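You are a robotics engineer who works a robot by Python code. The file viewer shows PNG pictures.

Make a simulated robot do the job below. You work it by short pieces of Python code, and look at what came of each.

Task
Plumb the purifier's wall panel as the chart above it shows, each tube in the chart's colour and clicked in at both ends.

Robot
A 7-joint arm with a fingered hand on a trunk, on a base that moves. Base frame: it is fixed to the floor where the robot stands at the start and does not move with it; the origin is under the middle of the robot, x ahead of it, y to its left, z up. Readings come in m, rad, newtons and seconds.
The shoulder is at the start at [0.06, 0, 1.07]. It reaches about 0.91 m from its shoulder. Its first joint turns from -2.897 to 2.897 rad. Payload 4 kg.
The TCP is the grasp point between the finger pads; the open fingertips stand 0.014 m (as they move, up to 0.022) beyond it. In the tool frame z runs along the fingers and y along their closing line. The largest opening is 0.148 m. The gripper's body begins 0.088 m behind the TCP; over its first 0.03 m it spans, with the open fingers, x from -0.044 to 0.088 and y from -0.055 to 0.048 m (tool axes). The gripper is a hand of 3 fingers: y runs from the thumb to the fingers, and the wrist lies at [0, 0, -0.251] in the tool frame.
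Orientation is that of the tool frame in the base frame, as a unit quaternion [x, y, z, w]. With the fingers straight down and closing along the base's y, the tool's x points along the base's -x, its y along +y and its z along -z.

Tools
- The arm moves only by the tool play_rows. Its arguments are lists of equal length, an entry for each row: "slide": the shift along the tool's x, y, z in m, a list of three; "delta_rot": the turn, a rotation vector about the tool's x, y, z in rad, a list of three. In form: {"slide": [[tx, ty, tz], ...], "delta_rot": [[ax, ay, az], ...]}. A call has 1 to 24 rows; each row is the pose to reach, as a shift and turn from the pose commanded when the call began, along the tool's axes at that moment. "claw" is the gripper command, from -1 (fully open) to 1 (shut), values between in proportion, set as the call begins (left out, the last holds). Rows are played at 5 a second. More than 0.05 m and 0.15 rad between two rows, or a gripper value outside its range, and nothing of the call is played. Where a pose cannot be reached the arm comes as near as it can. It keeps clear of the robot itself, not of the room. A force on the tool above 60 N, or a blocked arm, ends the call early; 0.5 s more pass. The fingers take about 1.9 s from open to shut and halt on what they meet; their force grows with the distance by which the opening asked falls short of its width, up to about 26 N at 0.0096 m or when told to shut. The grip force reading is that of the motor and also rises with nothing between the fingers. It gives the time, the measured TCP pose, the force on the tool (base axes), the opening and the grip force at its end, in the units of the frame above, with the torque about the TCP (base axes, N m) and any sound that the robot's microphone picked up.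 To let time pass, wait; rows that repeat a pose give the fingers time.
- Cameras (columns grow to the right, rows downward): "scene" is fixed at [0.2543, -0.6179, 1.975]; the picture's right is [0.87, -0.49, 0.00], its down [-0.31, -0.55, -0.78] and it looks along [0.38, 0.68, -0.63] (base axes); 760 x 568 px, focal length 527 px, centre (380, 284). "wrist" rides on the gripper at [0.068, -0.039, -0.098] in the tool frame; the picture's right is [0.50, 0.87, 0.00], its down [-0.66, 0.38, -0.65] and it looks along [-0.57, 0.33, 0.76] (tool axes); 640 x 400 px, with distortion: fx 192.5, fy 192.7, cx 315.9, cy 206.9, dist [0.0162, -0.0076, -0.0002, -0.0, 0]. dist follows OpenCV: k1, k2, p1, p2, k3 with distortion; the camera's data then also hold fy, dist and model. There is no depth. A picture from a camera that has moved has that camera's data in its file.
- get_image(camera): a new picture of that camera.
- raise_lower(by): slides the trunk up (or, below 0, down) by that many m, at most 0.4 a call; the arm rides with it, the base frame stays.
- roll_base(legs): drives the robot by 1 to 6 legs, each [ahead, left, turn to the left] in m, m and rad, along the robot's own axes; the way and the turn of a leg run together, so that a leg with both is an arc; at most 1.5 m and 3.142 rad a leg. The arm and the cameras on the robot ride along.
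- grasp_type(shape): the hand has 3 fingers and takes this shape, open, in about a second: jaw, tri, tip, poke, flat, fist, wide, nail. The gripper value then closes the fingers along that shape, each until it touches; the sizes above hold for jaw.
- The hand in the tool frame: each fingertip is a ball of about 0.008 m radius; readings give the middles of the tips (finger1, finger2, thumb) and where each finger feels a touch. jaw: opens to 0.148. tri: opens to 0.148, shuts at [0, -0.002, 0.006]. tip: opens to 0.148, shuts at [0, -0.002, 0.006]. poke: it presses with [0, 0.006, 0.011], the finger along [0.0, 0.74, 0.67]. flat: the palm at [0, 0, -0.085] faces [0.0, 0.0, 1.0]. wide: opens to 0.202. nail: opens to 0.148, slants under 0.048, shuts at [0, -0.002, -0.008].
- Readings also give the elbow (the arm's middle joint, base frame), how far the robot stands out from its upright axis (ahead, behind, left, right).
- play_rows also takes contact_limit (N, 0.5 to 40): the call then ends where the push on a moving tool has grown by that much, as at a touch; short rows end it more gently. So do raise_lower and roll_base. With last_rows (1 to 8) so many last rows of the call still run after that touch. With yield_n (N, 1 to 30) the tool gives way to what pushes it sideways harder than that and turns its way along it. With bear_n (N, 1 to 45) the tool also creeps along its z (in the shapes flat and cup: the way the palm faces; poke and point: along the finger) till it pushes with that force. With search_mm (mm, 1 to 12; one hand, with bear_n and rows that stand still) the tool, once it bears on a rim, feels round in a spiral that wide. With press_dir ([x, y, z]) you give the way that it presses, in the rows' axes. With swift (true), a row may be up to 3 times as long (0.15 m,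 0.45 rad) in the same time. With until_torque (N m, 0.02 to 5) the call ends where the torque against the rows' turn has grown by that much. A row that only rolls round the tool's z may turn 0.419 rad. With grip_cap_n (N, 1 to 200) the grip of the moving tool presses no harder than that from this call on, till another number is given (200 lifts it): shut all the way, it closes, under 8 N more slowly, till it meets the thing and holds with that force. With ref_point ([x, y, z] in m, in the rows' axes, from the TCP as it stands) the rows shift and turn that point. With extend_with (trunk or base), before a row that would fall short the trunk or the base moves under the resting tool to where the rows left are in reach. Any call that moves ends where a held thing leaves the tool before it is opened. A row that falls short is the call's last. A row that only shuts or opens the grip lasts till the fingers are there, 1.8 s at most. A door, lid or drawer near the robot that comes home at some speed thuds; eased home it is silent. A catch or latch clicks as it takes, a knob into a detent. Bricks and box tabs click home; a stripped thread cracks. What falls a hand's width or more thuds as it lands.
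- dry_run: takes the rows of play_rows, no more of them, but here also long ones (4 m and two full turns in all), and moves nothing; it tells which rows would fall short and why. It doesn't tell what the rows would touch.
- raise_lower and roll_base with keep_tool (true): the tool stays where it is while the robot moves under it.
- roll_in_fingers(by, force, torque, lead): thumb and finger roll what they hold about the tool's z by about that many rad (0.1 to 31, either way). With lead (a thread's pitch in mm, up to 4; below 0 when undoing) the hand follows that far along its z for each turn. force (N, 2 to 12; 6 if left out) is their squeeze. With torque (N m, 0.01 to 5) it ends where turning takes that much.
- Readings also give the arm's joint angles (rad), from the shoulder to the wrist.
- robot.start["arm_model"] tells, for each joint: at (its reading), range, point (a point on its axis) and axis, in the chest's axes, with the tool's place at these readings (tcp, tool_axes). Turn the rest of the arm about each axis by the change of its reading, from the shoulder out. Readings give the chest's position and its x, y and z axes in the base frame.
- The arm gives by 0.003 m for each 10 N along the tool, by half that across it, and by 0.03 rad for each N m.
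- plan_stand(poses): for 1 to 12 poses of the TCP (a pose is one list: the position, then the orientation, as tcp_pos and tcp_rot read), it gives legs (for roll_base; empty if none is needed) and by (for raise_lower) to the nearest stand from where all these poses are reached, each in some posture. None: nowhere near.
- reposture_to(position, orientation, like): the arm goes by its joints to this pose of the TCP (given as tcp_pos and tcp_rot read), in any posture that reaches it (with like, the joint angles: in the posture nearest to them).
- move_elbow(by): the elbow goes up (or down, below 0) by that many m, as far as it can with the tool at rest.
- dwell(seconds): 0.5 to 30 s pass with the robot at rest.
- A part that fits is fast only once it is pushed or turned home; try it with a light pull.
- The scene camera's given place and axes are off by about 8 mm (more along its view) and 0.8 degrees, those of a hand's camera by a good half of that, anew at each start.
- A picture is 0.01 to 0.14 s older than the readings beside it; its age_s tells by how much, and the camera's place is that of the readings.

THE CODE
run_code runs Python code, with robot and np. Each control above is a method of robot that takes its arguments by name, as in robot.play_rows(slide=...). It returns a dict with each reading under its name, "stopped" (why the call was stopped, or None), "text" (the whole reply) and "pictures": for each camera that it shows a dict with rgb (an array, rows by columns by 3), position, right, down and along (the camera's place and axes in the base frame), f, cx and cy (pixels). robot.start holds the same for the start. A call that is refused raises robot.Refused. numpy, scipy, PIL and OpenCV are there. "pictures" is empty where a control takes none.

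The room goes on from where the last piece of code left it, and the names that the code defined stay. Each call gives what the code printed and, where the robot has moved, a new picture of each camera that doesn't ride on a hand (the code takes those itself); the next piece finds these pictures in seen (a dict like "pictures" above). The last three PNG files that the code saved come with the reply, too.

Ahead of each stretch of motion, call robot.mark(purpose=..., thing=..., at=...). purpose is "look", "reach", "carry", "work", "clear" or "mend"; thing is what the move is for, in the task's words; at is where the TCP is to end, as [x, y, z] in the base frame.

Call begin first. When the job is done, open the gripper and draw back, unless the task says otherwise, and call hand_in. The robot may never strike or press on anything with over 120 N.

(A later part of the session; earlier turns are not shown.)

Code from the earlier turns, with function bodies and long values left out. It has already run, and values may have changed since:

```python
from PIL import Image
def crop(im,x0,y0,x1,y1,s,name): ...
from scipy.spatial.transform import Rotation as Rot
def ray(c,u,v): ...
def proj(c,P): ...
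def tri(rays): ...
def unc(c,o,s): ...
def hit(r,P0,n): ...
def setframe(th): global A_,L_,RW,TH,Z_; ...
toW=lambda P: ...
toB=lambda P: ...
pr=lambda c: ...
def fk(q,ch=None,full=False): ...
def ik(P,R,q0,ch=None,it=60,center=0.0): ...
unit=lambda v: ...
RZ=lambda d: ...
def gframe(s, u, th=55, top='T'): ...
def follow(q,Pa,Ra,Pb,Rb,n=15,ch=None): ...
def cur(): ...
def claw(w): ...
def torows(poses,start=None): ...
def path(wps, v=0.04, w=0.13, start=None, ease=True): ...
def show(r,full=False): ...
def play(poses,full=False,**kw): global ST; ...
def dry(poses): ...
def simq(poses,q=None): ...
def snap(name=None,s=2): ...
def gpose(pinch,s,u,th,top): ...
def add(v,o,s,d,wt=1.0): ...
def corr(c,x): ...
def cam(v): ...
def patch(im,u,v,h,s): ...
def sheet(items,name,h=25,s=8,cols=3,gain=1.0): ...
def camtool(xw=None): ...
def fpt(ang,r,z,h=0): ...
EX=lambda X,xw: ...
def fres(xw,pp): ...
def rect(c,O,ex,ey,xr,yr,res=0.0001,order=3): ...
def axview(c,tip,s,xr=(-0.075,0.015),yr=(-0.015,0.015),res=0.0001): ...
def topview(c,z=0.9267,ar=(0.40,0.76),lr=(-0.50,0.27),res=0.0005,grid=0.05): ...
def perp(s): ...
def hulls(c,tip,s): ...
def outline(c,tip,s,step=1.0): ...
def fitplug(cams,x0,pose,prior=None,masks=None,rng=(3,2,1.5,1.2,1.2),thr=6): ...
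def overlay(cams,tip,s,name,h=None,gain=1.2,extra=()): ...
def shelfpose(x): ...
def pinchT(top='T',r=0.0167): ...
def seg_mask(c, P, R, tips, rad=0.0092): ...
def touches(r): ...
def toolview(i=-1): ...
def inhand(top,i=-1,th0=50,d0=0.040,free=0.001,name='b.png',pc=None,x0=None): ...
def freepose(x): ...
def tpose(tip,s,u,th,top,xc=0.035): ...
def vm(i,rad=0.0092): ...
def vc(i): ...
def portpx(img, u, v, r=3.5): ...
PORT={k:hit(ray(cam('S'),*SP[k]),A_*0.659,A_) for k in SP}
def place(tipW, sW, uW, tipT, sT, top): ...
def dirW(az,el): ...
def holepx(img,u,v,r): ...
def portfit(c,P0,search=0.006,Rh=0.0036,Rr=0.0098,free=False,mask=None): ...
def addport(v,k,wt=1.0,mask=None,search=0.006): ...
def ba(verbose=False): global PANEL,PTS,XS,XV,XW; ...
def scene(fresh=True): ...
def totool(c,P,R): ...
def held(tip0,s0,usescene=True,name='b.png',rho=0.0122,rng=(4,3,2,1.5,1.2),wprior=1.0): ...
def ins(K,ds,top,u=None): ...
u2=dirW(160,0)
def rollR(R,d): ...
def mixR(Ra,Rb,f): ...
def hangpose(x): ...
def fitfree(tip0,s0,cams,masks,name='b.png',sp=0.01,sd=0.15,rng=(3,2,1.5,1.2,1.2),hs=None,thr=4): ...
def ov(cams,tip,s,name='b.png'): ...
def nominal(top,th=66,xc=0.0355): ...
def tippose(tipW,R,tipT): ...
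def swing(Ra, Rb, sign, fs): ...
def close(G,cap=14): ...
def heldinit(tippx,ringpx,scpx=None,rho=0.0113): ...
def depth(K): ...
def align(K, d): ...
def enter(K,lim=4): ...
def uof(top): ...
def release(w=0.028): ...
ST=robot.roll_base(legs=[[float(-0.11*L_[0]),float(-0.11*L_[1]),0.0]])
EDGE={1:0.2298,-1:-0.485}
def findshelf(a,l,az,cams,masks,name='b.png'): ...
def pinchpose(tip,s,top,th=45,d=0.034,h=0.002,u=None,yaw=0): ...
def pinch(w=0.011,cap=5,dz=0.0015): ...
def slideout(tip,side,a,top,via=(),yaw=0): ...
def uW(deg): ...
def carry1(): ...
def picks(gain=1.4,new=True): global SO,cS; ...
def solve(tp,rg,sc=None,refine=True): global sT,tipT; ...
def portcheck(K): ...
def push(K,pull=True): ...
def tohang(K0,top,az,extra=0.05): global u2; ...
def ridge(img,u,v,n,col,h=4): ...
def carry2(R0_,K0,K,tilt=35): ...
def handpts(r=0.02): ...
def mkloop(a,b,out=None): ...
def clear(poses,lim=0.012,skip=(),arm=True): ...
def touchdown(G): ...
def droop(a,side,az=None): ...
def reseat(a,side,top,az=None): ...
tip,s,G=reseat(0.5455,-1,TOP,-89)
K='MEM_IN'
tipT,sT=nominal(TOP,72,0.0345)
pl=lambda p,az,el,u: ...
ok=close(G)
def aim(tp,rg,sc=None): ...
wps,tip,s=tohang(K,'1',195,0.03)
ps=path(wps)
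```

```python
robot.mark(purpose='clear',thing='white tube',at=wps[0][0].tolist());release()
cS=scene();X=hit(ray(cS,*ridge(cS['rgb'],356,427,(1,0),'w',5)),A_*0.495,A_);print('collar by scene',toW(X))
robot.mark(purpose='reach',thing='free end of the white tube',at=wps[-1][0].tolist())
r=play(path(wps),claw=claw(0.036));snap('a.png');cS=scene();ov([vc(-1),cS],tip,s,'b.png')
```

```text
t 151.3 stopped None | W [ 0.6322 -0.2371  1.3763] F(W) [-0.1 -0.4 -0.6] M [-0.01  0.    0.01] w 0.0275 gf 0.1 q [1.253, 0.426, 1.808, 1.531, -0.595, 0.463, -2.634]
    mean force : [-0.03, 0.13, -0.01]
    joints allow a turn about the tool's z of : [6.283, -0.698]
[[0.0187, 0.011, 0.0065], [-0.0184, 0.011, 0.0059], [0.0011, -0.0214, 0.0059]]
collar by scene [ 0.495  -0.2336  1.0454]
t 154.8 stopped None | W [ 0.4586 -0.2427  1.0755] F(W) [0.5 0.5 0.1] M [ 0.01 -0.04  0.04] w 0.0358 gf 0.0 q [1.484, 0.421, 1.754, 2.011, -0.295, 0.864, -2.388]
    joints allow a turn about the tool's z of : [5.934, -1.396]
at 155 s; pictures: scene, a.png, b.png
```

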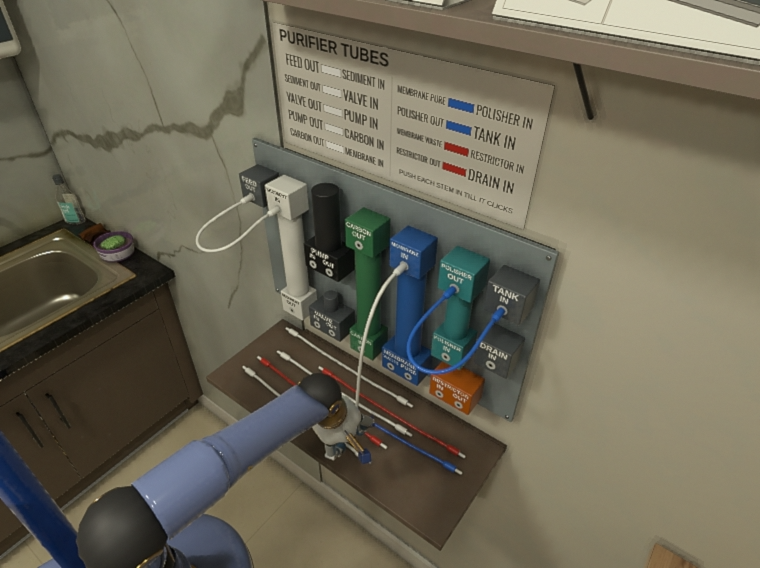

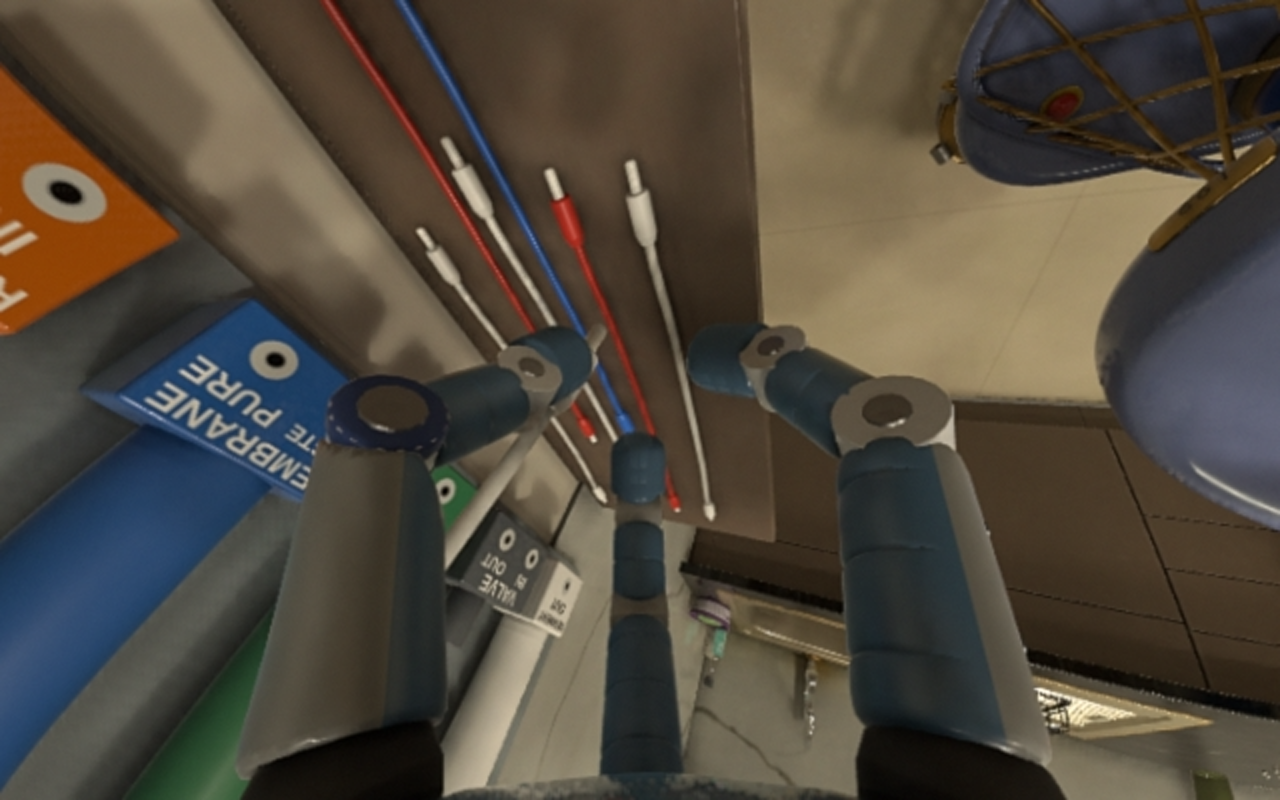

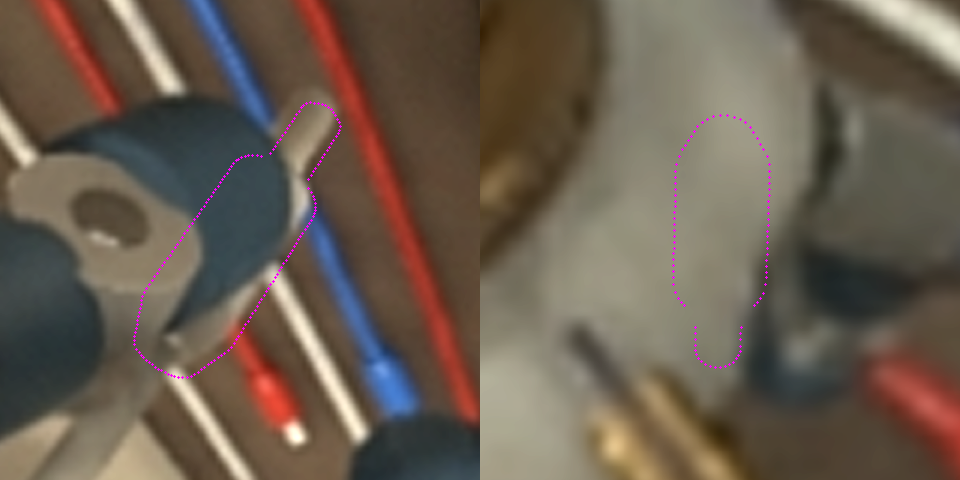

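```python
TOP='1';tip=tip+toB([0.001,0,-0.002]);G=tpose(tip,s,u2,63,TOP,0.034)
robot.mark(purpose='reach',thing='free end of the white tube',at=G[0].tolist())
r=play(path([G],v=0.02));snap('a.png')
tip,s=fitfree(tip,s,[vc(-1)],[vm(-1)],sp=0.0015,sd=0.04,rng=(6,4,3,2,1.5,1.2))
G=tpose(tip,s,u2,63,TOP,0.034);print('corr',toW(G[0]-cur()[0]))
K0='MEM_IN';K='CARB_OUT';tipT,sT=nominal(TOP,76,0.034)
ps=path(carry2(G[1],K0,K),start=G,w=0.145);d=dry(ps);clear(ps)
```

```text
t 155.9 stopped None | W [ 0.4953 -0.2335  1.069 ] F(W) [0.8 0.3 0. ] M [0.03 0.01 0.03] w 0.0358 gf 0.0 q [1.21, 0.412, 1.529, 1.93, -0.318, 0.836, -2.346]
    joints allow a turn about the tool's z of : [5.76, -1.222]
fit n [126] rms 0.38 sd [0.0001 0.0003 0.0004 0.0072 0.0071]
tip W [ 0.4916 -0.2405  1.037 ] dir W [-0.0551  0.0124 -0.9984]
corr [-0.0041 -0.0081  0.0074]
turn [-29. -73. 141.]
21 rows; dry: every row is in reach
fingertips at the last pose, as now bent (base frame): [[0.61, 0.14, 1.396], [0.617, 0.1, 1.378], [0.602, 0.134, 1.352]]
  all clear
at 156 s; pictures: scene, a.png, b.png
```

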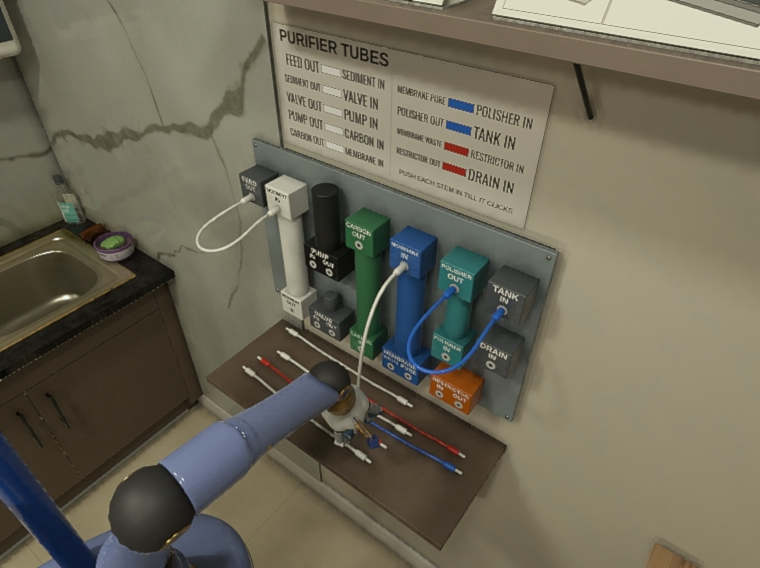

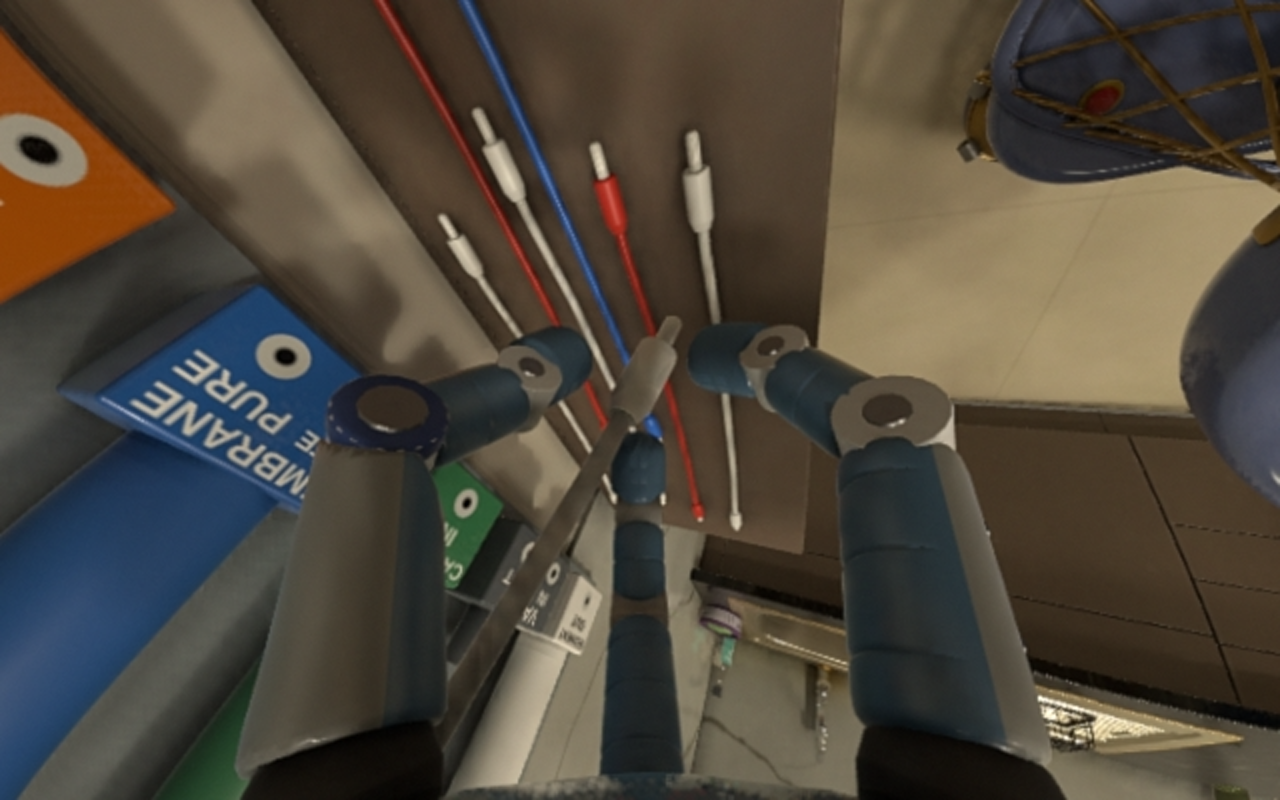

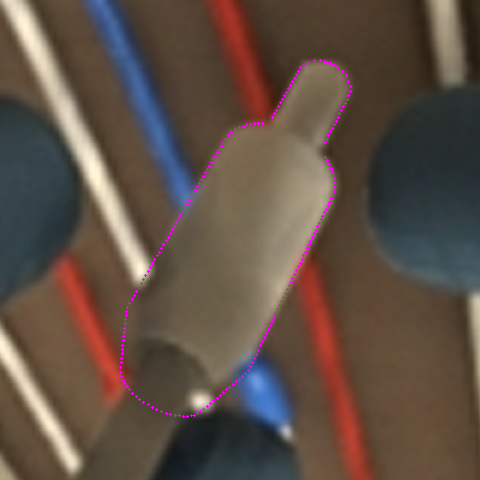

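```python
def hangfit(tip,s,sp=0.0012):
    # two wrist views; the prior is made strong, as one view cannot tell depth
    e1,e2=perp(s);pose=lambda x:(tip+x[:3],unit(s+x[3]*e1+x[4]*e2));cams=[vc(-2),vc(-1)]
    v=unit(tip-cams[1]['position'])
    x=fitplug(cams,np.zeros(5),pose,lambda x:np.r_[x[:3]/0.003,x[3:]/0.03,x[:3]@v/0.0003],[vm(-2),vm(-1)],rng=(5,4,3,2,1.5,1.2),thr=4);t,s_=pose(x)
    print('tip W',toW(t),'dir W',toW(s_));ov(cams,t,s_);return t,s_
print(toW(tri([ray(vc(-2),*unc((599,329),(0,0),2)),ray(vc(-1),*unc((673,322),(0,0),2))])[0]))
tip,s=hangfit(toB([0.495,-0.2355,1.030]),unit(toB([-0.06,0,-1])))
G=tpose(tip,s,u2,63,TOP,0.034);print('corr',toW(G[0]-cur()[0]))
```

```text
[ 0.4948 -0.2356  1.0306]
fit n [58, 129] rms 0.75 sd [0.0001 0.0003 0.0003 0.0058 0.0065]
tip W [ 0.4926 -0.2387  1.0345] dir W [-0.0734 -0.0126 -0.9972]
corr [-0.0025 -0.0054  0.0049]
at 156 s; pictures: b.png
```

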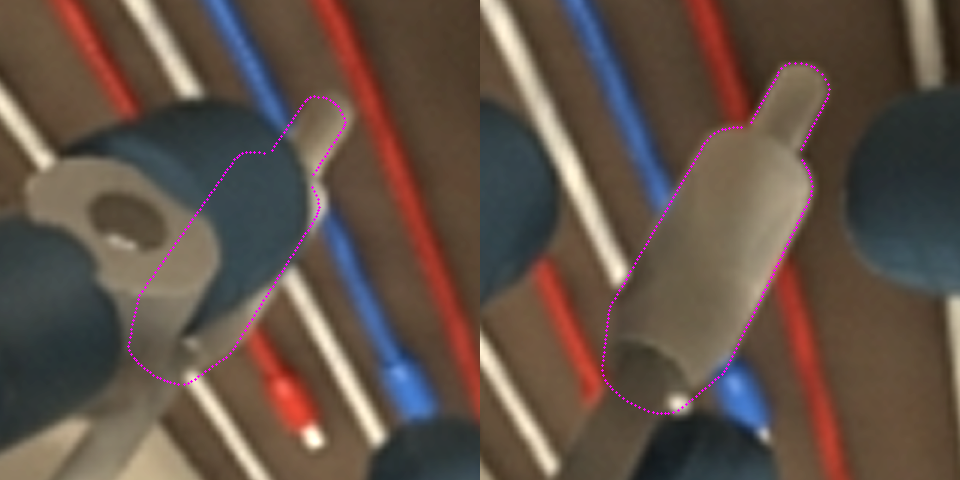

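```python
tip=toB([0.4937,-0.237,1.0315]);G=tpose(tip,s,u2,63,TOP,0.034)
ok=close(G);ov([toolview()],tipT,sT,'c.png')
if ok:
    wps=carry2(cur()[1],K0,K);robot.mark(purpose='carry',thing='free end of the white tube',at=wps[-1][0].tolist())
    r=play(path(wps,w=0.145));print(ST['fingertips']);snap('a.png');picks(new=False)
```

```text
t 157.6 stopped None | W [ 0.4959 -0.2379  1.07  ] F(W) [ 0.3 -0.1 -0.4] M [ 0.   -0.02  0.  ] w 0.01 gf 13.7 q [1.216, 0.407, 1.532, 1.925, -0.323, 0.845, -2.351]
    mean force : [-0.22, 0.18, -0.15]
    touch : [[0.0049, 0.0037, 0.0059], [-0.0072, 0.0029, 0.0044], [-0.0015, -0.0063, 0.0037]]
    joints allow a turn about the tool's z of : [5.76, -1.222]
tips [[0.0099, 0.0062, 0.0046], [-0.011, 0.0058, 0.005], [-0.0006, -0.009, 0.0044]]
sides [0.0209 0.0181 0.0185]
turn [-32. -73. 142.]
t 162.3 stopped None | W [ 0.6022 -0.122   1.3776] F(W) [-0.2  0.1 -0.2] M [ 0.02  0.01 -0.02] w 0.0106 gf 13.9 q [1.719, 0.229, 2.426, 1.78, -1.346, 0.483, 1.677]
    touch : [[0.0039, 0.0055, 0.0062], [-0.0063, 0.0042, 0.0044], [-0.0011, -0.0052, 0.0046]]
    joints allow a turn about the tool's z of : [1.396, -4.712]
[[0.0094, 0.0065, 0.0047], [-0.011, 0.0058, 0.005], [0.0, -0.0081, 0.0034]]
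at 162 s; pictures: scene, c.png, a.png, p.png
```

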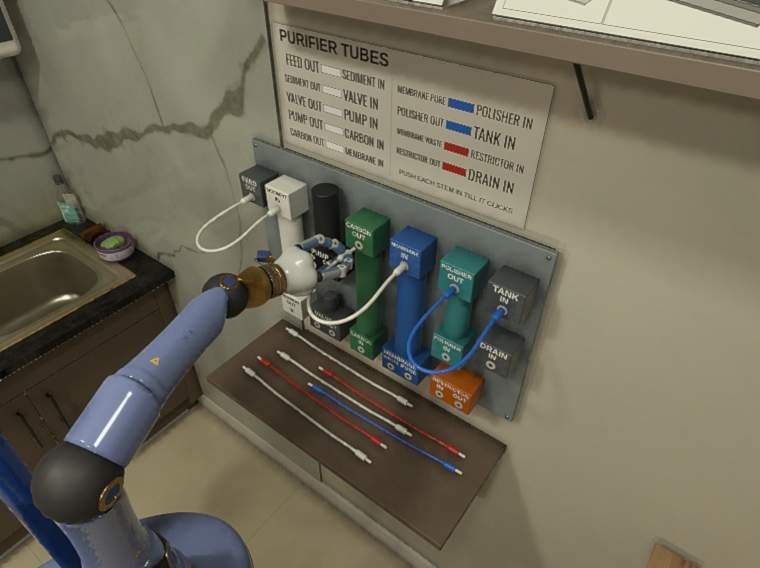

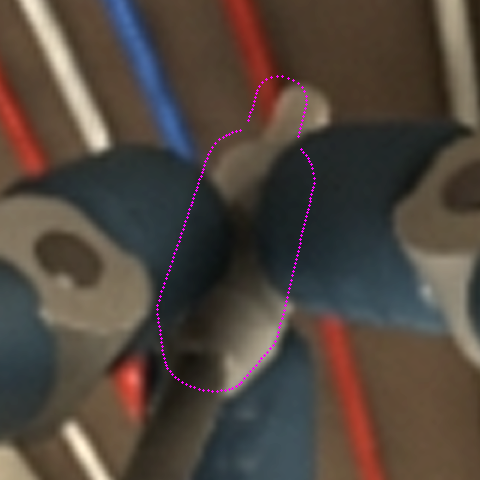

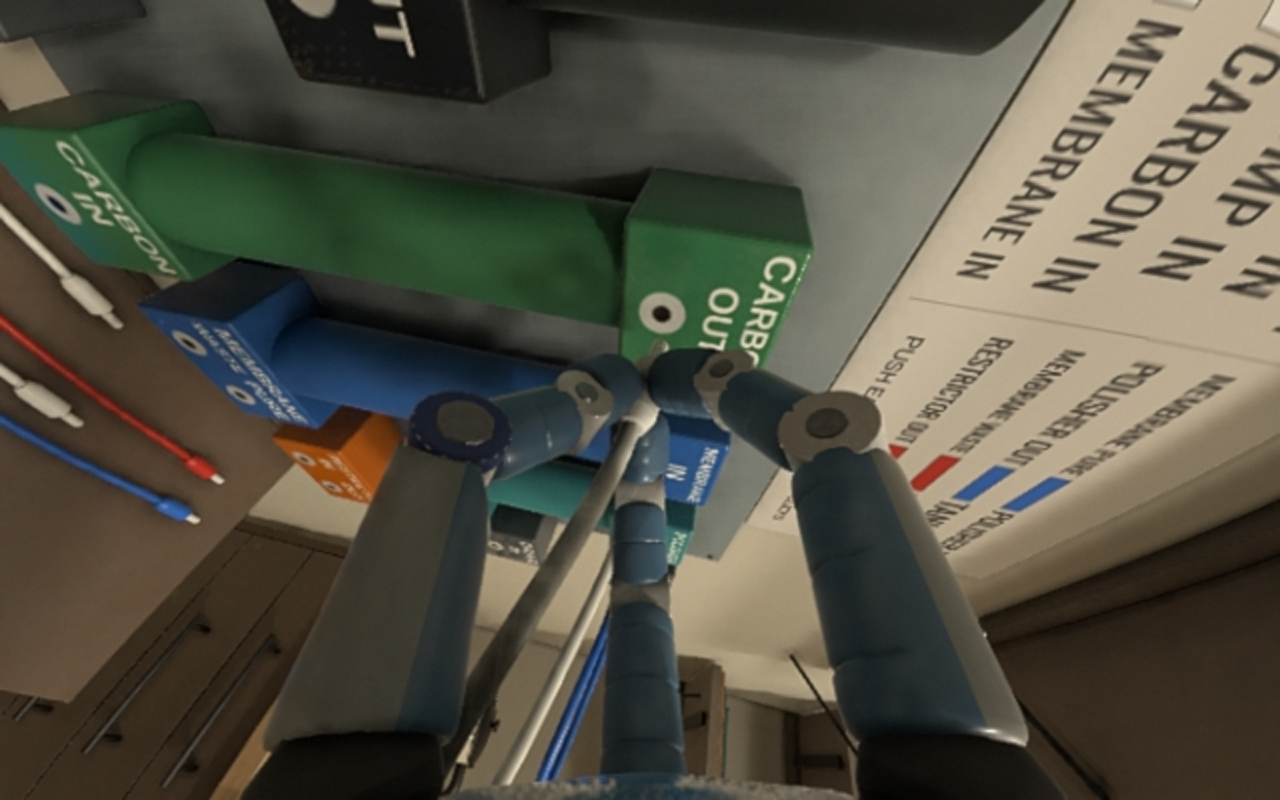

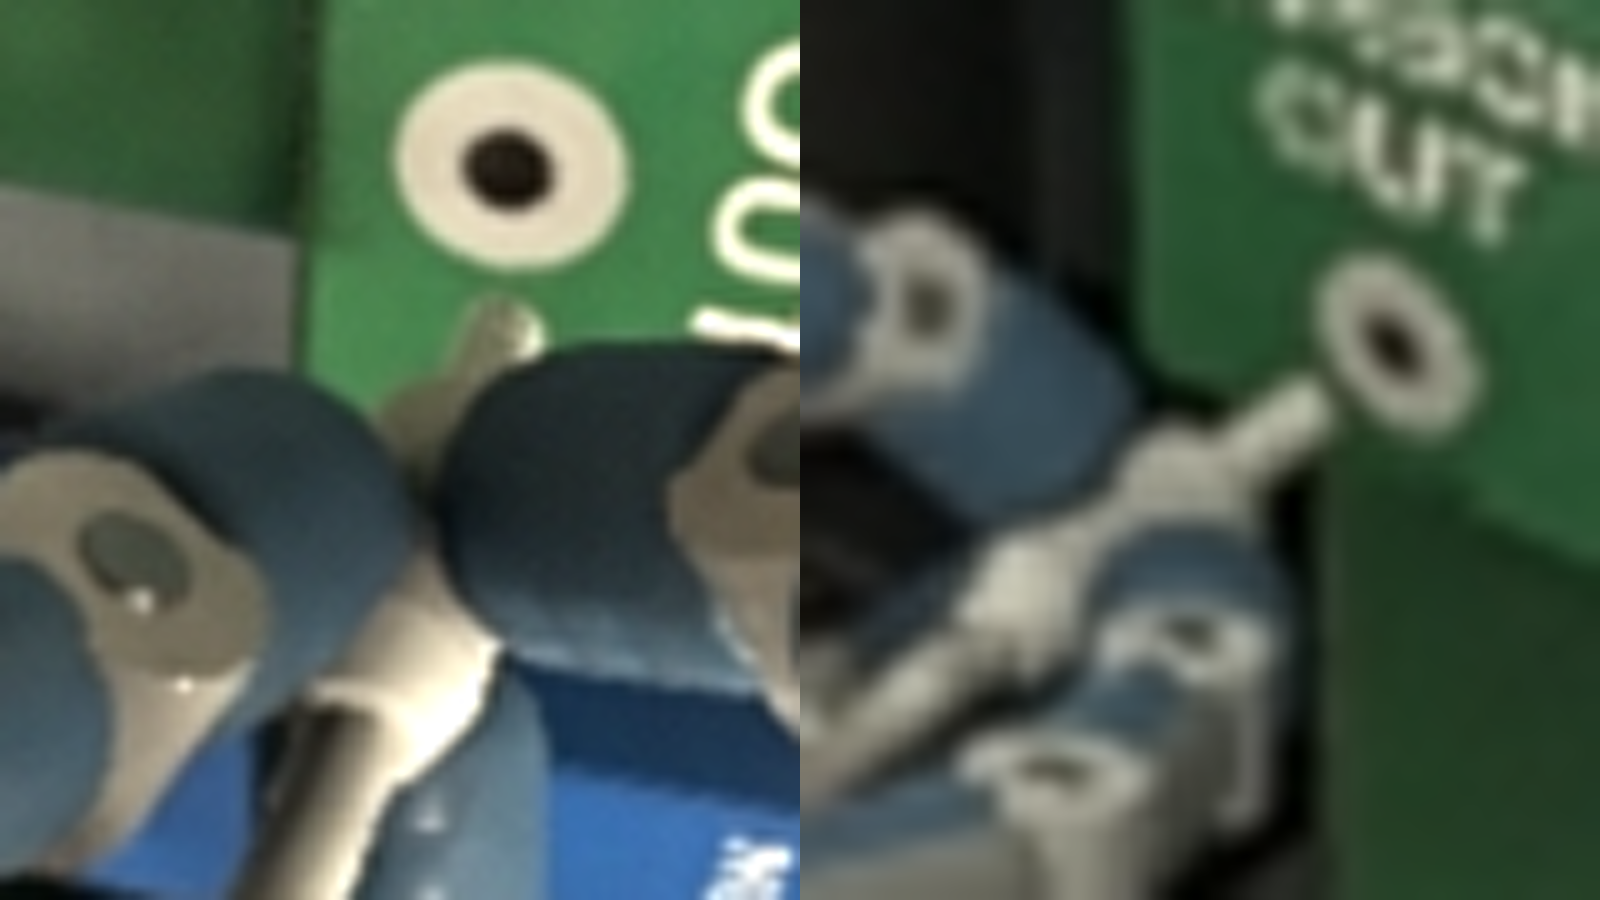

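```python
aim((503,328),(347,737),(1298,408))
```

```text
[ 1.5  0.3 -1.9 -0.8  0.7  0.   1.9  0.8  0.1  0.2]
init [0.0048 0.0078 0.0376] [0.1748 0.1806 0.9679]
fit n [57] rms 0.55 sd [0.0002 0.0002 0.0003 0.0063 0.004 ]
tipT [0.0045 0.0076 0.0379] sT [0.1742 0.1785 0.9684] theta 75.6 d [0.0116 0.0105 0.0093] ax [-0.0315 -0.0349 -0.037 ]
  tip W [ 0.6409 -0.1263  1.3784] dir W [ 0.9982 -0.0508  0.0317]
off [-0.0155 -0.0024  0.0029] dir [ 0.9982 -0.051   0.0328]
port seen off map [0.     0.0009 0.0001] 0.03
t 164.0 stopped None | W [ 0.6219 -0.1218  1.3771] F(W) [-1.5  0.6 -0.3] M [0.02 0.02 0.04] w 0.0105 gf 13.8 q [1.548, 0.195, 2.215, 1.705, -1.162, 0.422, 1.47]
    touch : [[0.004, 0.0046, 0.0057], [-0.0068, 0.0039, 0.0042], [-0.0014, -0.0054, 0.0033]]
    joints allow a turn about the tool's z of : [1.571, -4.538]
depth [ 0.0044 -0.0009  0.0012]
at 164 s; pictures: scene, c.png, b.png, a.png
```

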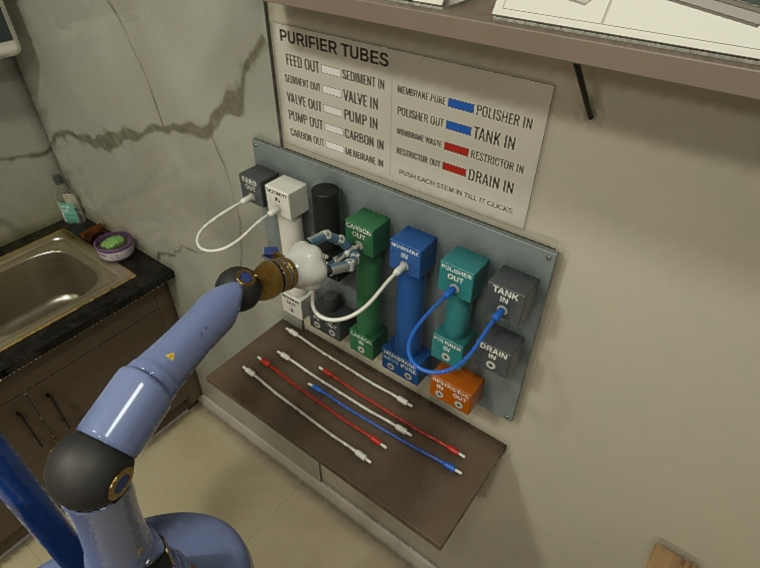

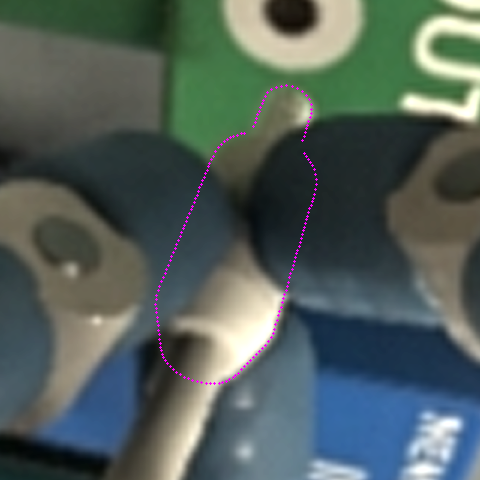

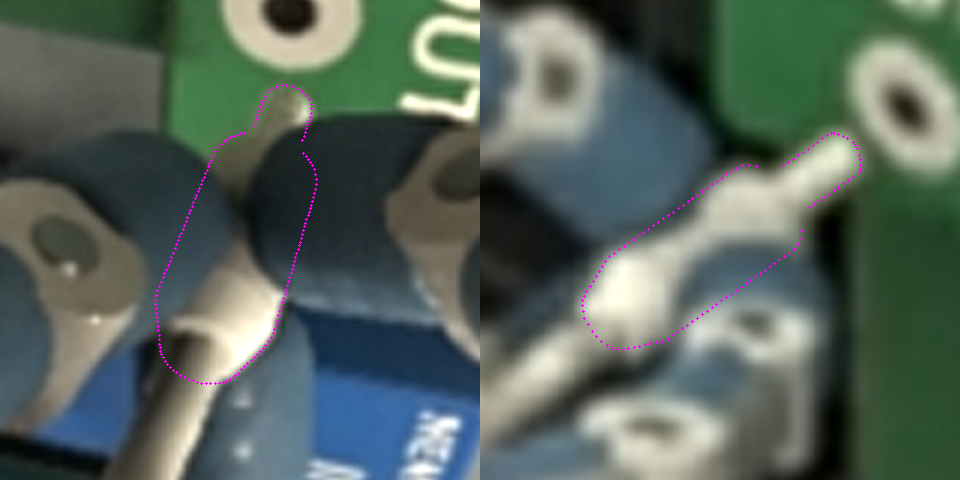

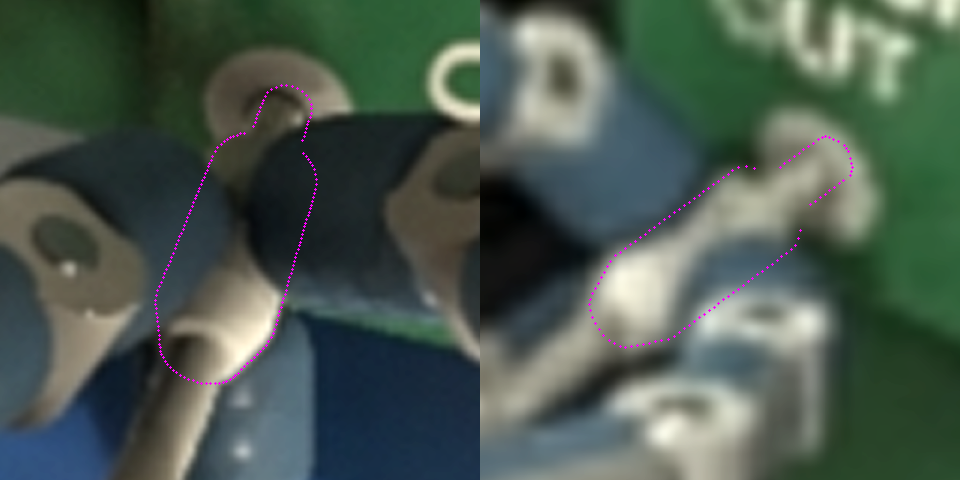

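```python
sn=push(K);mkloop('CARB_OUT','MEM_IN')
u=uof(TOP);P,R=cur()
tip,s=shelfpose([0.607,-0.4413,np.radians(-91)]);G=pinchpose(tip,s,'T',43,0.029,yaw=24)
Rs=swing(R,G[1],-1,(0.15,0.55,0.97))
wps=[(P+u*0.035-A_*0.02,R),(toB([0.55,-0.03,1.36]),Rs[0]),(toB([0.54,-0.10,1.19]),Rs[1]),(G[0]+Z_*0.07+toB([-0.02,0.04,0]),Rs[2]),(G[0]+Z_*0.014,G[1])]
ps=path(wps,w=0.145);d=dry(ps);clear(ps);print(simq(ps)[::4])
G8=pinchpose(*shelfpose([0.647,-0.4262,np.radians(-93)]),'T',43,0.029,yaw=28);clear([G8],arm=False,skip=('shelf',))
```

```text
t 165.5 stopped None | W [ 0.6352 -0.121   1.3768] F(W) [-16.2  -0.8  -2. ] M [-0.03  0.05 -0.02] w 0.0106 gf 14.2 q [1.487, 0.12, 2.094, 1.653, -1.031, 0.367, 1.386]
    touch : [[0.0043, 0.0045, 0.0047], [-0.0068, 0.0029, 0.0036], [-0.001, -0.0064, 0.0037]]
    joints allow a turn about the tool's z of : [1.745, -4.538]
    heard : snap
depth [ 0.0177 -0.      0.0009]
SNAP
t 166.6 stopped None | W [ 0.6323 -0.1211  1.373 ] F(W) [11.1 -0.4  1.9] M [-0.04 -0.04  0.04] w 0.0085 gf 14.0 q [1.522, 0.168, 2.168, 1.689, -1.136, 0.396, 1.459]
    touch : [[0.005, 0.0063, 0.0063], [-0.0059, 0.0053, 0.0045], [-0.0011, -0.005, 0.0037]]
    joints allow a turn about the tool's z of : [1.571, -4.538]
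pull depth [ 0.0148 -0.0001 -0.0028]
turn [  83.   26. -146.]
26 rows; dry: every row is in reach
fingertips at the last pose, as now bent (base frame): [[0.706, -0.15, 0.945], [0.72, -0.135, 0.945], [0.721, -0.151, 0.956]]
  near loop CARB_OUT [(0, 'p', 0.002), (16, 'p', 0.008), (17, 'p', -0.006), (18, 'p', -0.007), (19, 'a', 0.008)]
[[ 1.4688  0.1993  2.1811  1.6668 -1.1617  0.4737  1.4608  0.    ]
 [ 1.2095  0.4017  2.3417  1.7329 -1.1713  0.8724  1.0871  0.    ]
 [ 0.9862  0.4995  2.1568  1.7025 -1.0057  1.0508  0.4357  0.    ]
 [ 0.8611  0.5398  1.9333  1.7377 -0.9462  1.1766 -0.1072  0.    ]
 [ 0.7111  0.5327  1.6207  1.7231 -0.9871  1.2748 -0.6363  0.    ]
 [ 0.5872  0.6029  1.2629  1.7213 -1.2276  1.2565 -1.1     0.    ]
 [ 0.4582  0.7919  0.9147  1.6639 -1.5483  1.115  -1.2594  0.    ]]
  near RES [(0, 'p', 0.005)]
at 167 s; pictures: scene
```

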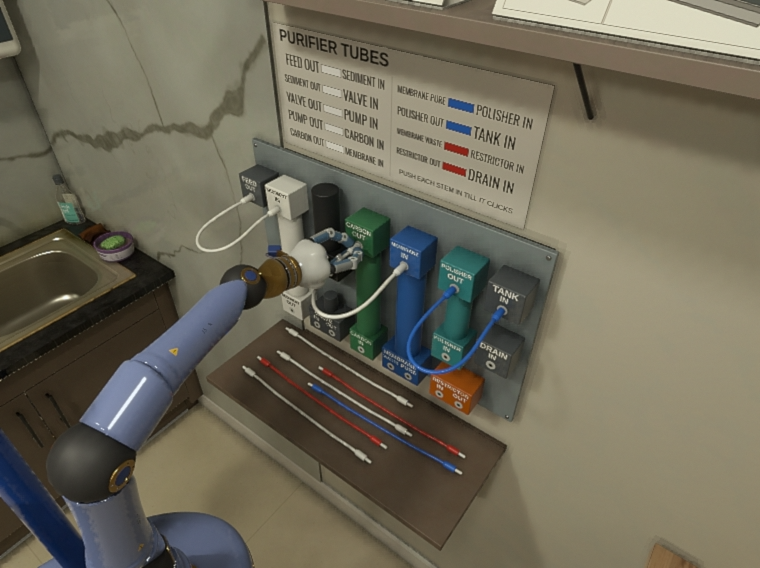

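```python
Rs=swing(R,G[1],-1,(0.15,0.5,0.8,0.98))
wps=[(P+u*0.035-A_*0.02,R),(toB([0.55,-0.03,1.35]),Rs[0]),(toB([0.53,-0.06,1.17]),Rs[1]),(toB([0.54,-0.22,1.05]),Rs[2]),(G[0]+Z_*0.05+toB([-0.015,0.035,0]),Rs[3]),(G[0]+Z_*0.014,G[1])]
ps=path(wps,w=0.145);d=dry(ps);clear(ps)
if 'every row is in reach' in d['text']:
    robot.mark(purpose='clear',thing='white tube',at=wps[0][0].tolist());release(0.027)
    TOP='T';robot.mark(purpose='reach',thing='blue tube',at=G[0].tolist())
    r=play(path(wps,w=0.145));snap('a.png');tip,s=findshelf(0.607,-0.4413,-91,[vc(-1)],[vm(-1)])
    G=pinchpose(tip,s,'T',43,0.029,yaw=24);print(toW(G[0]-cur()[0]))
```

```text
turn [  83.   26. -146.]
25 rows; dry: every row is in reach
fingertips at the last pose, as now bent (base frame): [[0.706, -0.15, 0.945], [0.72, -0.135, 0.945], [0.721, -0.151, 0.956]]
  near loop CARB_OUT [(0, 'p', 0.003)]
t 169.4 stopped None | W [ 0.6321 -0.1219  1.3745] F(W) [ 0.3 -0.4 -0.5] M [-0.01  0.04  0.  ] w 0.0275 gf 0.1 q [1.511, 0.157, 2.147, 1.681, -1.112, 0.389, 1.442]
    mean force : [0.45, 0.42, 0.09]
    joints allow a turn about the tool's z of : [1.745, -4.538]
[[0.0174, 0.0105, 0.0059], [-0.0186, 0.0106, 0.0058], [0.0, -0.0218, 0.0053]]
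t 172.5 stopped None | W [ 0.5251 -0.0668  1.155 ] F(W) [-0.3  0.3 -0.4] M [ 0.01 -0.02 -0.03] w 0.0275 gf 0.0 q [0.86, 0.48, 1.89, 1.88, -0.942, 1.056, -0.045]
    joints allow a turn about the tool's z of : [3.491, -3.142]
t 175.4 stopped None | W [ 0.607  -0.4137  0.9532] F(W) [-0.1  0.5 -0.5] M [0.03 0.03 0.01] w 0.0275 gf 0.1 q [0.518, 0.918, 1.035, 1.635, -1.682, 1.215, -1.272]
    joints allow a turn about the tool's z of : [4.712, -1.745]
fit n [123] rms 0.28 sd [0.0001 0.0001 0.0032]
shelf plug [ 0.6094 -0.4418] -87.4
[ 0.0018 -0.0008 -0.0142]
at 175 s; pictures: scene, a.png, b.png
```

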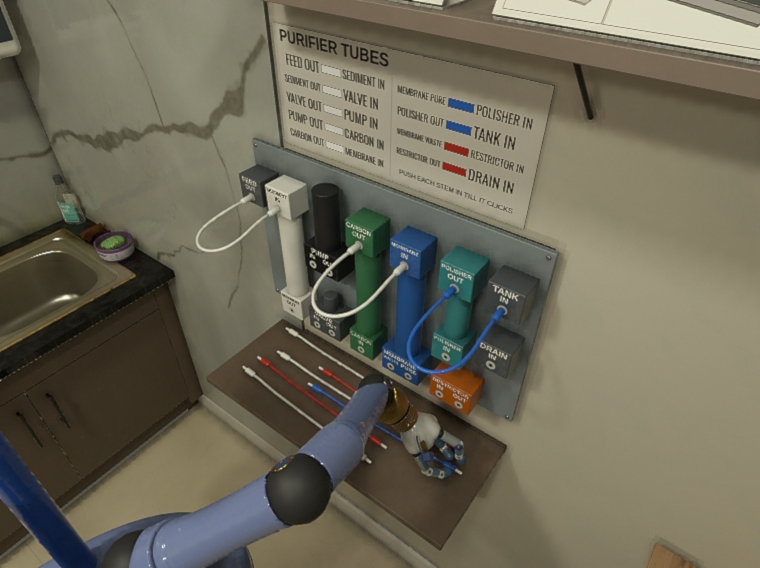

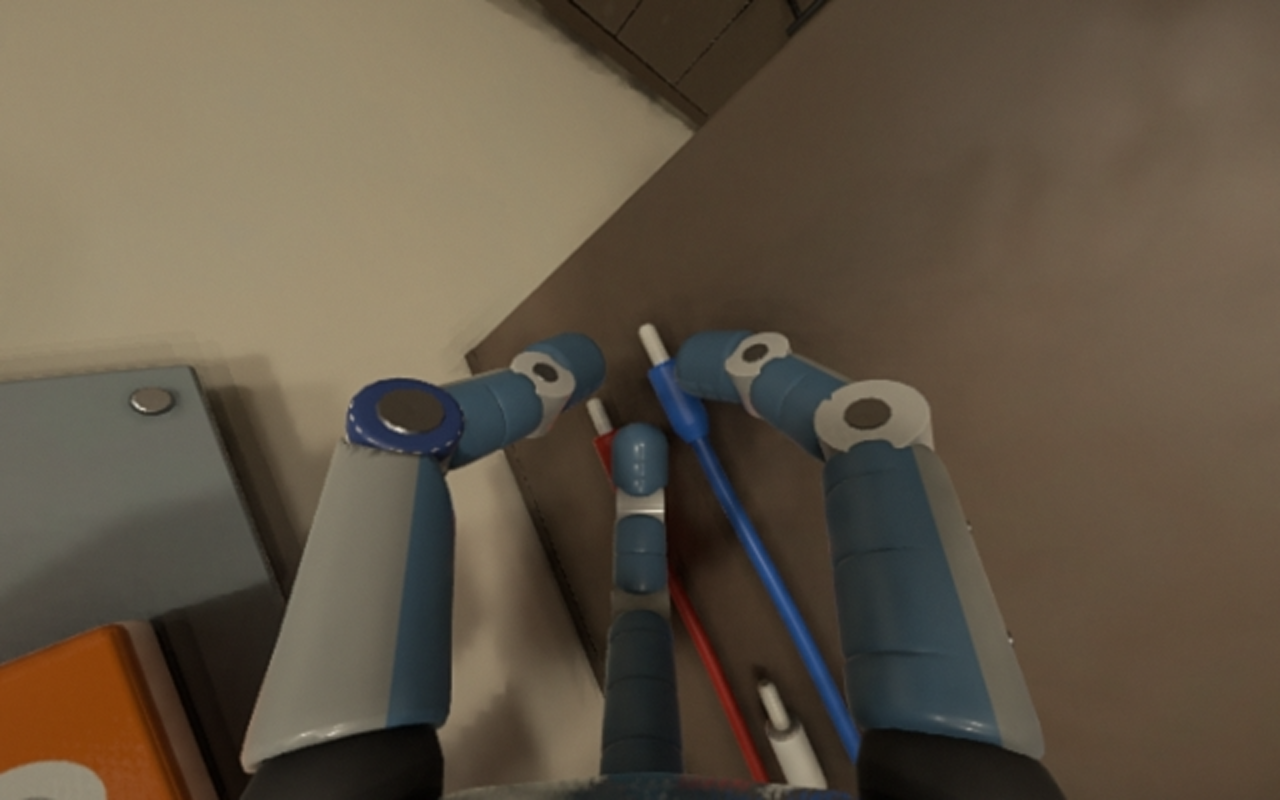

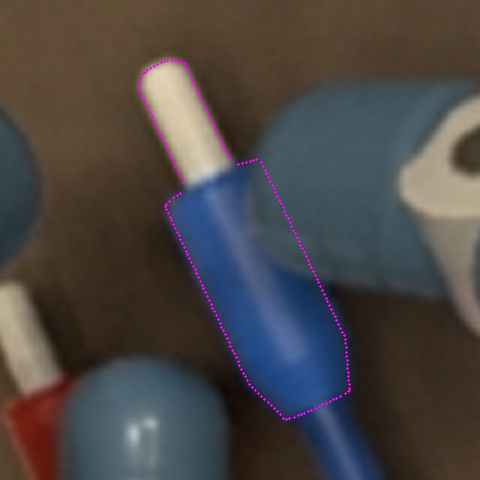

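```python
G=pinchpose(tip,s,'T',43,0.029,yaw=21)
r=touchdown(G);pinch(0.009);ov([vc(-1)],tip,s,'c.png')
T=np.array(ST['fingertips']);gap=np.linalg.norm(T[0]-T[1]);print('gap',gap)
```

```text
t 176.9 stopped stopped in row 5: the force on the tool changed by as much as was asked; the commanded pose now lies on the row's line, as far along as the tool got | W [ 0.6081 -0.4147  0.9412] F(W) [-0.4  0.6  0.3] M [ 0.04  0.02 -0.01] w 0.0279 gf 0.0 q [0.51, 0.934, 1.014, 1.641, -1.703, 1.196, -1.255]
    joints allow a turn about the tool's z of : [4.712, -1.745]
    stopped in row 5 : the force on the tool changed by as much as was asked; the commanded pose now lies on the row's line, as far along as the tool got
tips W [[0.5907, -0.4182, 0.9297], [0.6237, -0.4038, 0.9297], [0.6159, -0.4327, 0.9522]]
t 182.7 stopped None | W [ 0.6081 -0.4148  0.9397] F(W) [ 0.7 -0.2  0.2] M [-0.04 -0.    0.01] w 0.0144 gf 4.3 q [0.508, 0.935, 1.012, 1.639, -1.705, 1.194, -1.253]
    touch : [[0.0078, 0.0042, 0.0069], [-0.007, 0.0068, 0.005], None]
    joints allow a turn about the tool's z of : [4.712, -1.745]
tips [[0.0132, 0.0053, 0.0046], [-0.0117, 0.0053, 0.0049], [0.0003, -0.0103, 0.0035]] W [[0.5957, -0.4193, 0.9327], [0.6186, -0.4097, 0.9325], [0.6117, -0.424, 0.9442]]
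gap 0.024901807163336558
at 183 s; pictures: scene, c.png
```

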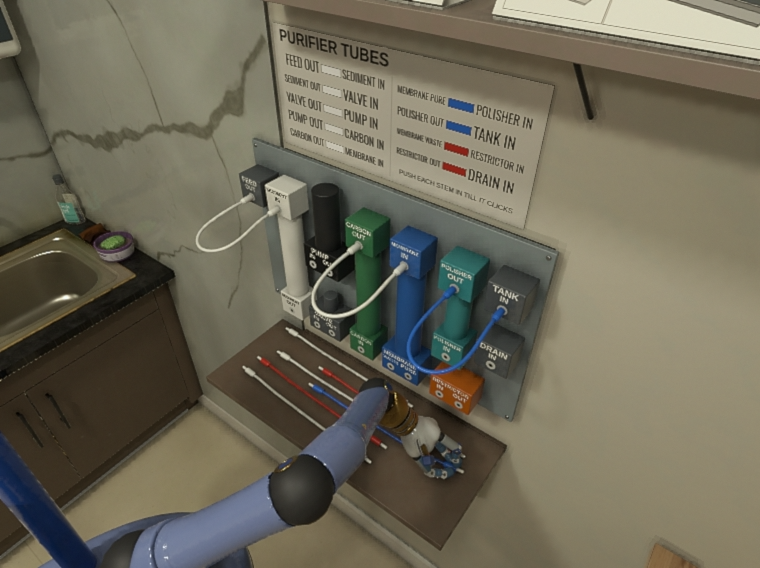

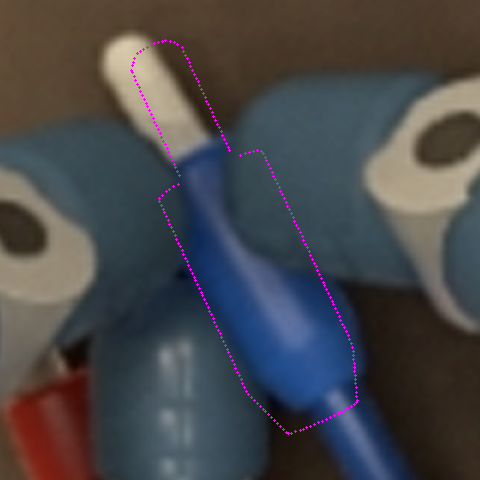

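```python
def slideout(tip,side,a,top,via=(),yaw=0,over=0.103):
    P,R=cur();E=P+toB([a,EDGE[side]+side*over,0])-toB([*toW(tip)[:2],0])-Z_*0.001
    R2=Rot.from_rotvec(Z_*np.radians(yaw)).as_matrix()@R
    robot.mark(purpose='carry',thing='tube end over the shelf edge',at=E.tolist())
    wps=[(P+(E-P)*0.12+Z_*0.003,mixR(R,R2,0.12))]+list(via)+[(P+(E-P)*0.7+Z_*0.004,mixR(R,R2,0.85)),(E,R2)]
    ps=path(wps,v=0.03);clear(ps,skip=('shelf',))
    r=play(ps);print(ST['fingertips']);snap();return r
r=slideout(tip,-1,0.520,TOP,yaw=-27,over=0.094);snap('a.png')
Image.fromarray(topview(scene(),lr=(-0.62,0.27),res=0.0006)).save('b.png')
```

```text
all clear
t 184.7 stopped None | W [ 0.5182 -0.5518  0.9382] F(W) [0.1 0.1 0. ] M [ 0.    0.   -0.01] w 0.0143 gf 4.9 q [0.639, 0.969, 0.922, 1.473, -1.595, 1.309, -1.178]
    touch : [[0.0069, 0.0052, 0.0069], [-0.0078, 0.0074, 0.0053], None]
    joints allow a turn about the tool's z of : [4.189, -1.745]
[[0.0132, 0.004, 0.0052], [-0.0117, 0.0053, 0.0049], [0.0003, -0.0103, 0.0035]]
at 185 s; pictures: scene, a.png, b.png
```

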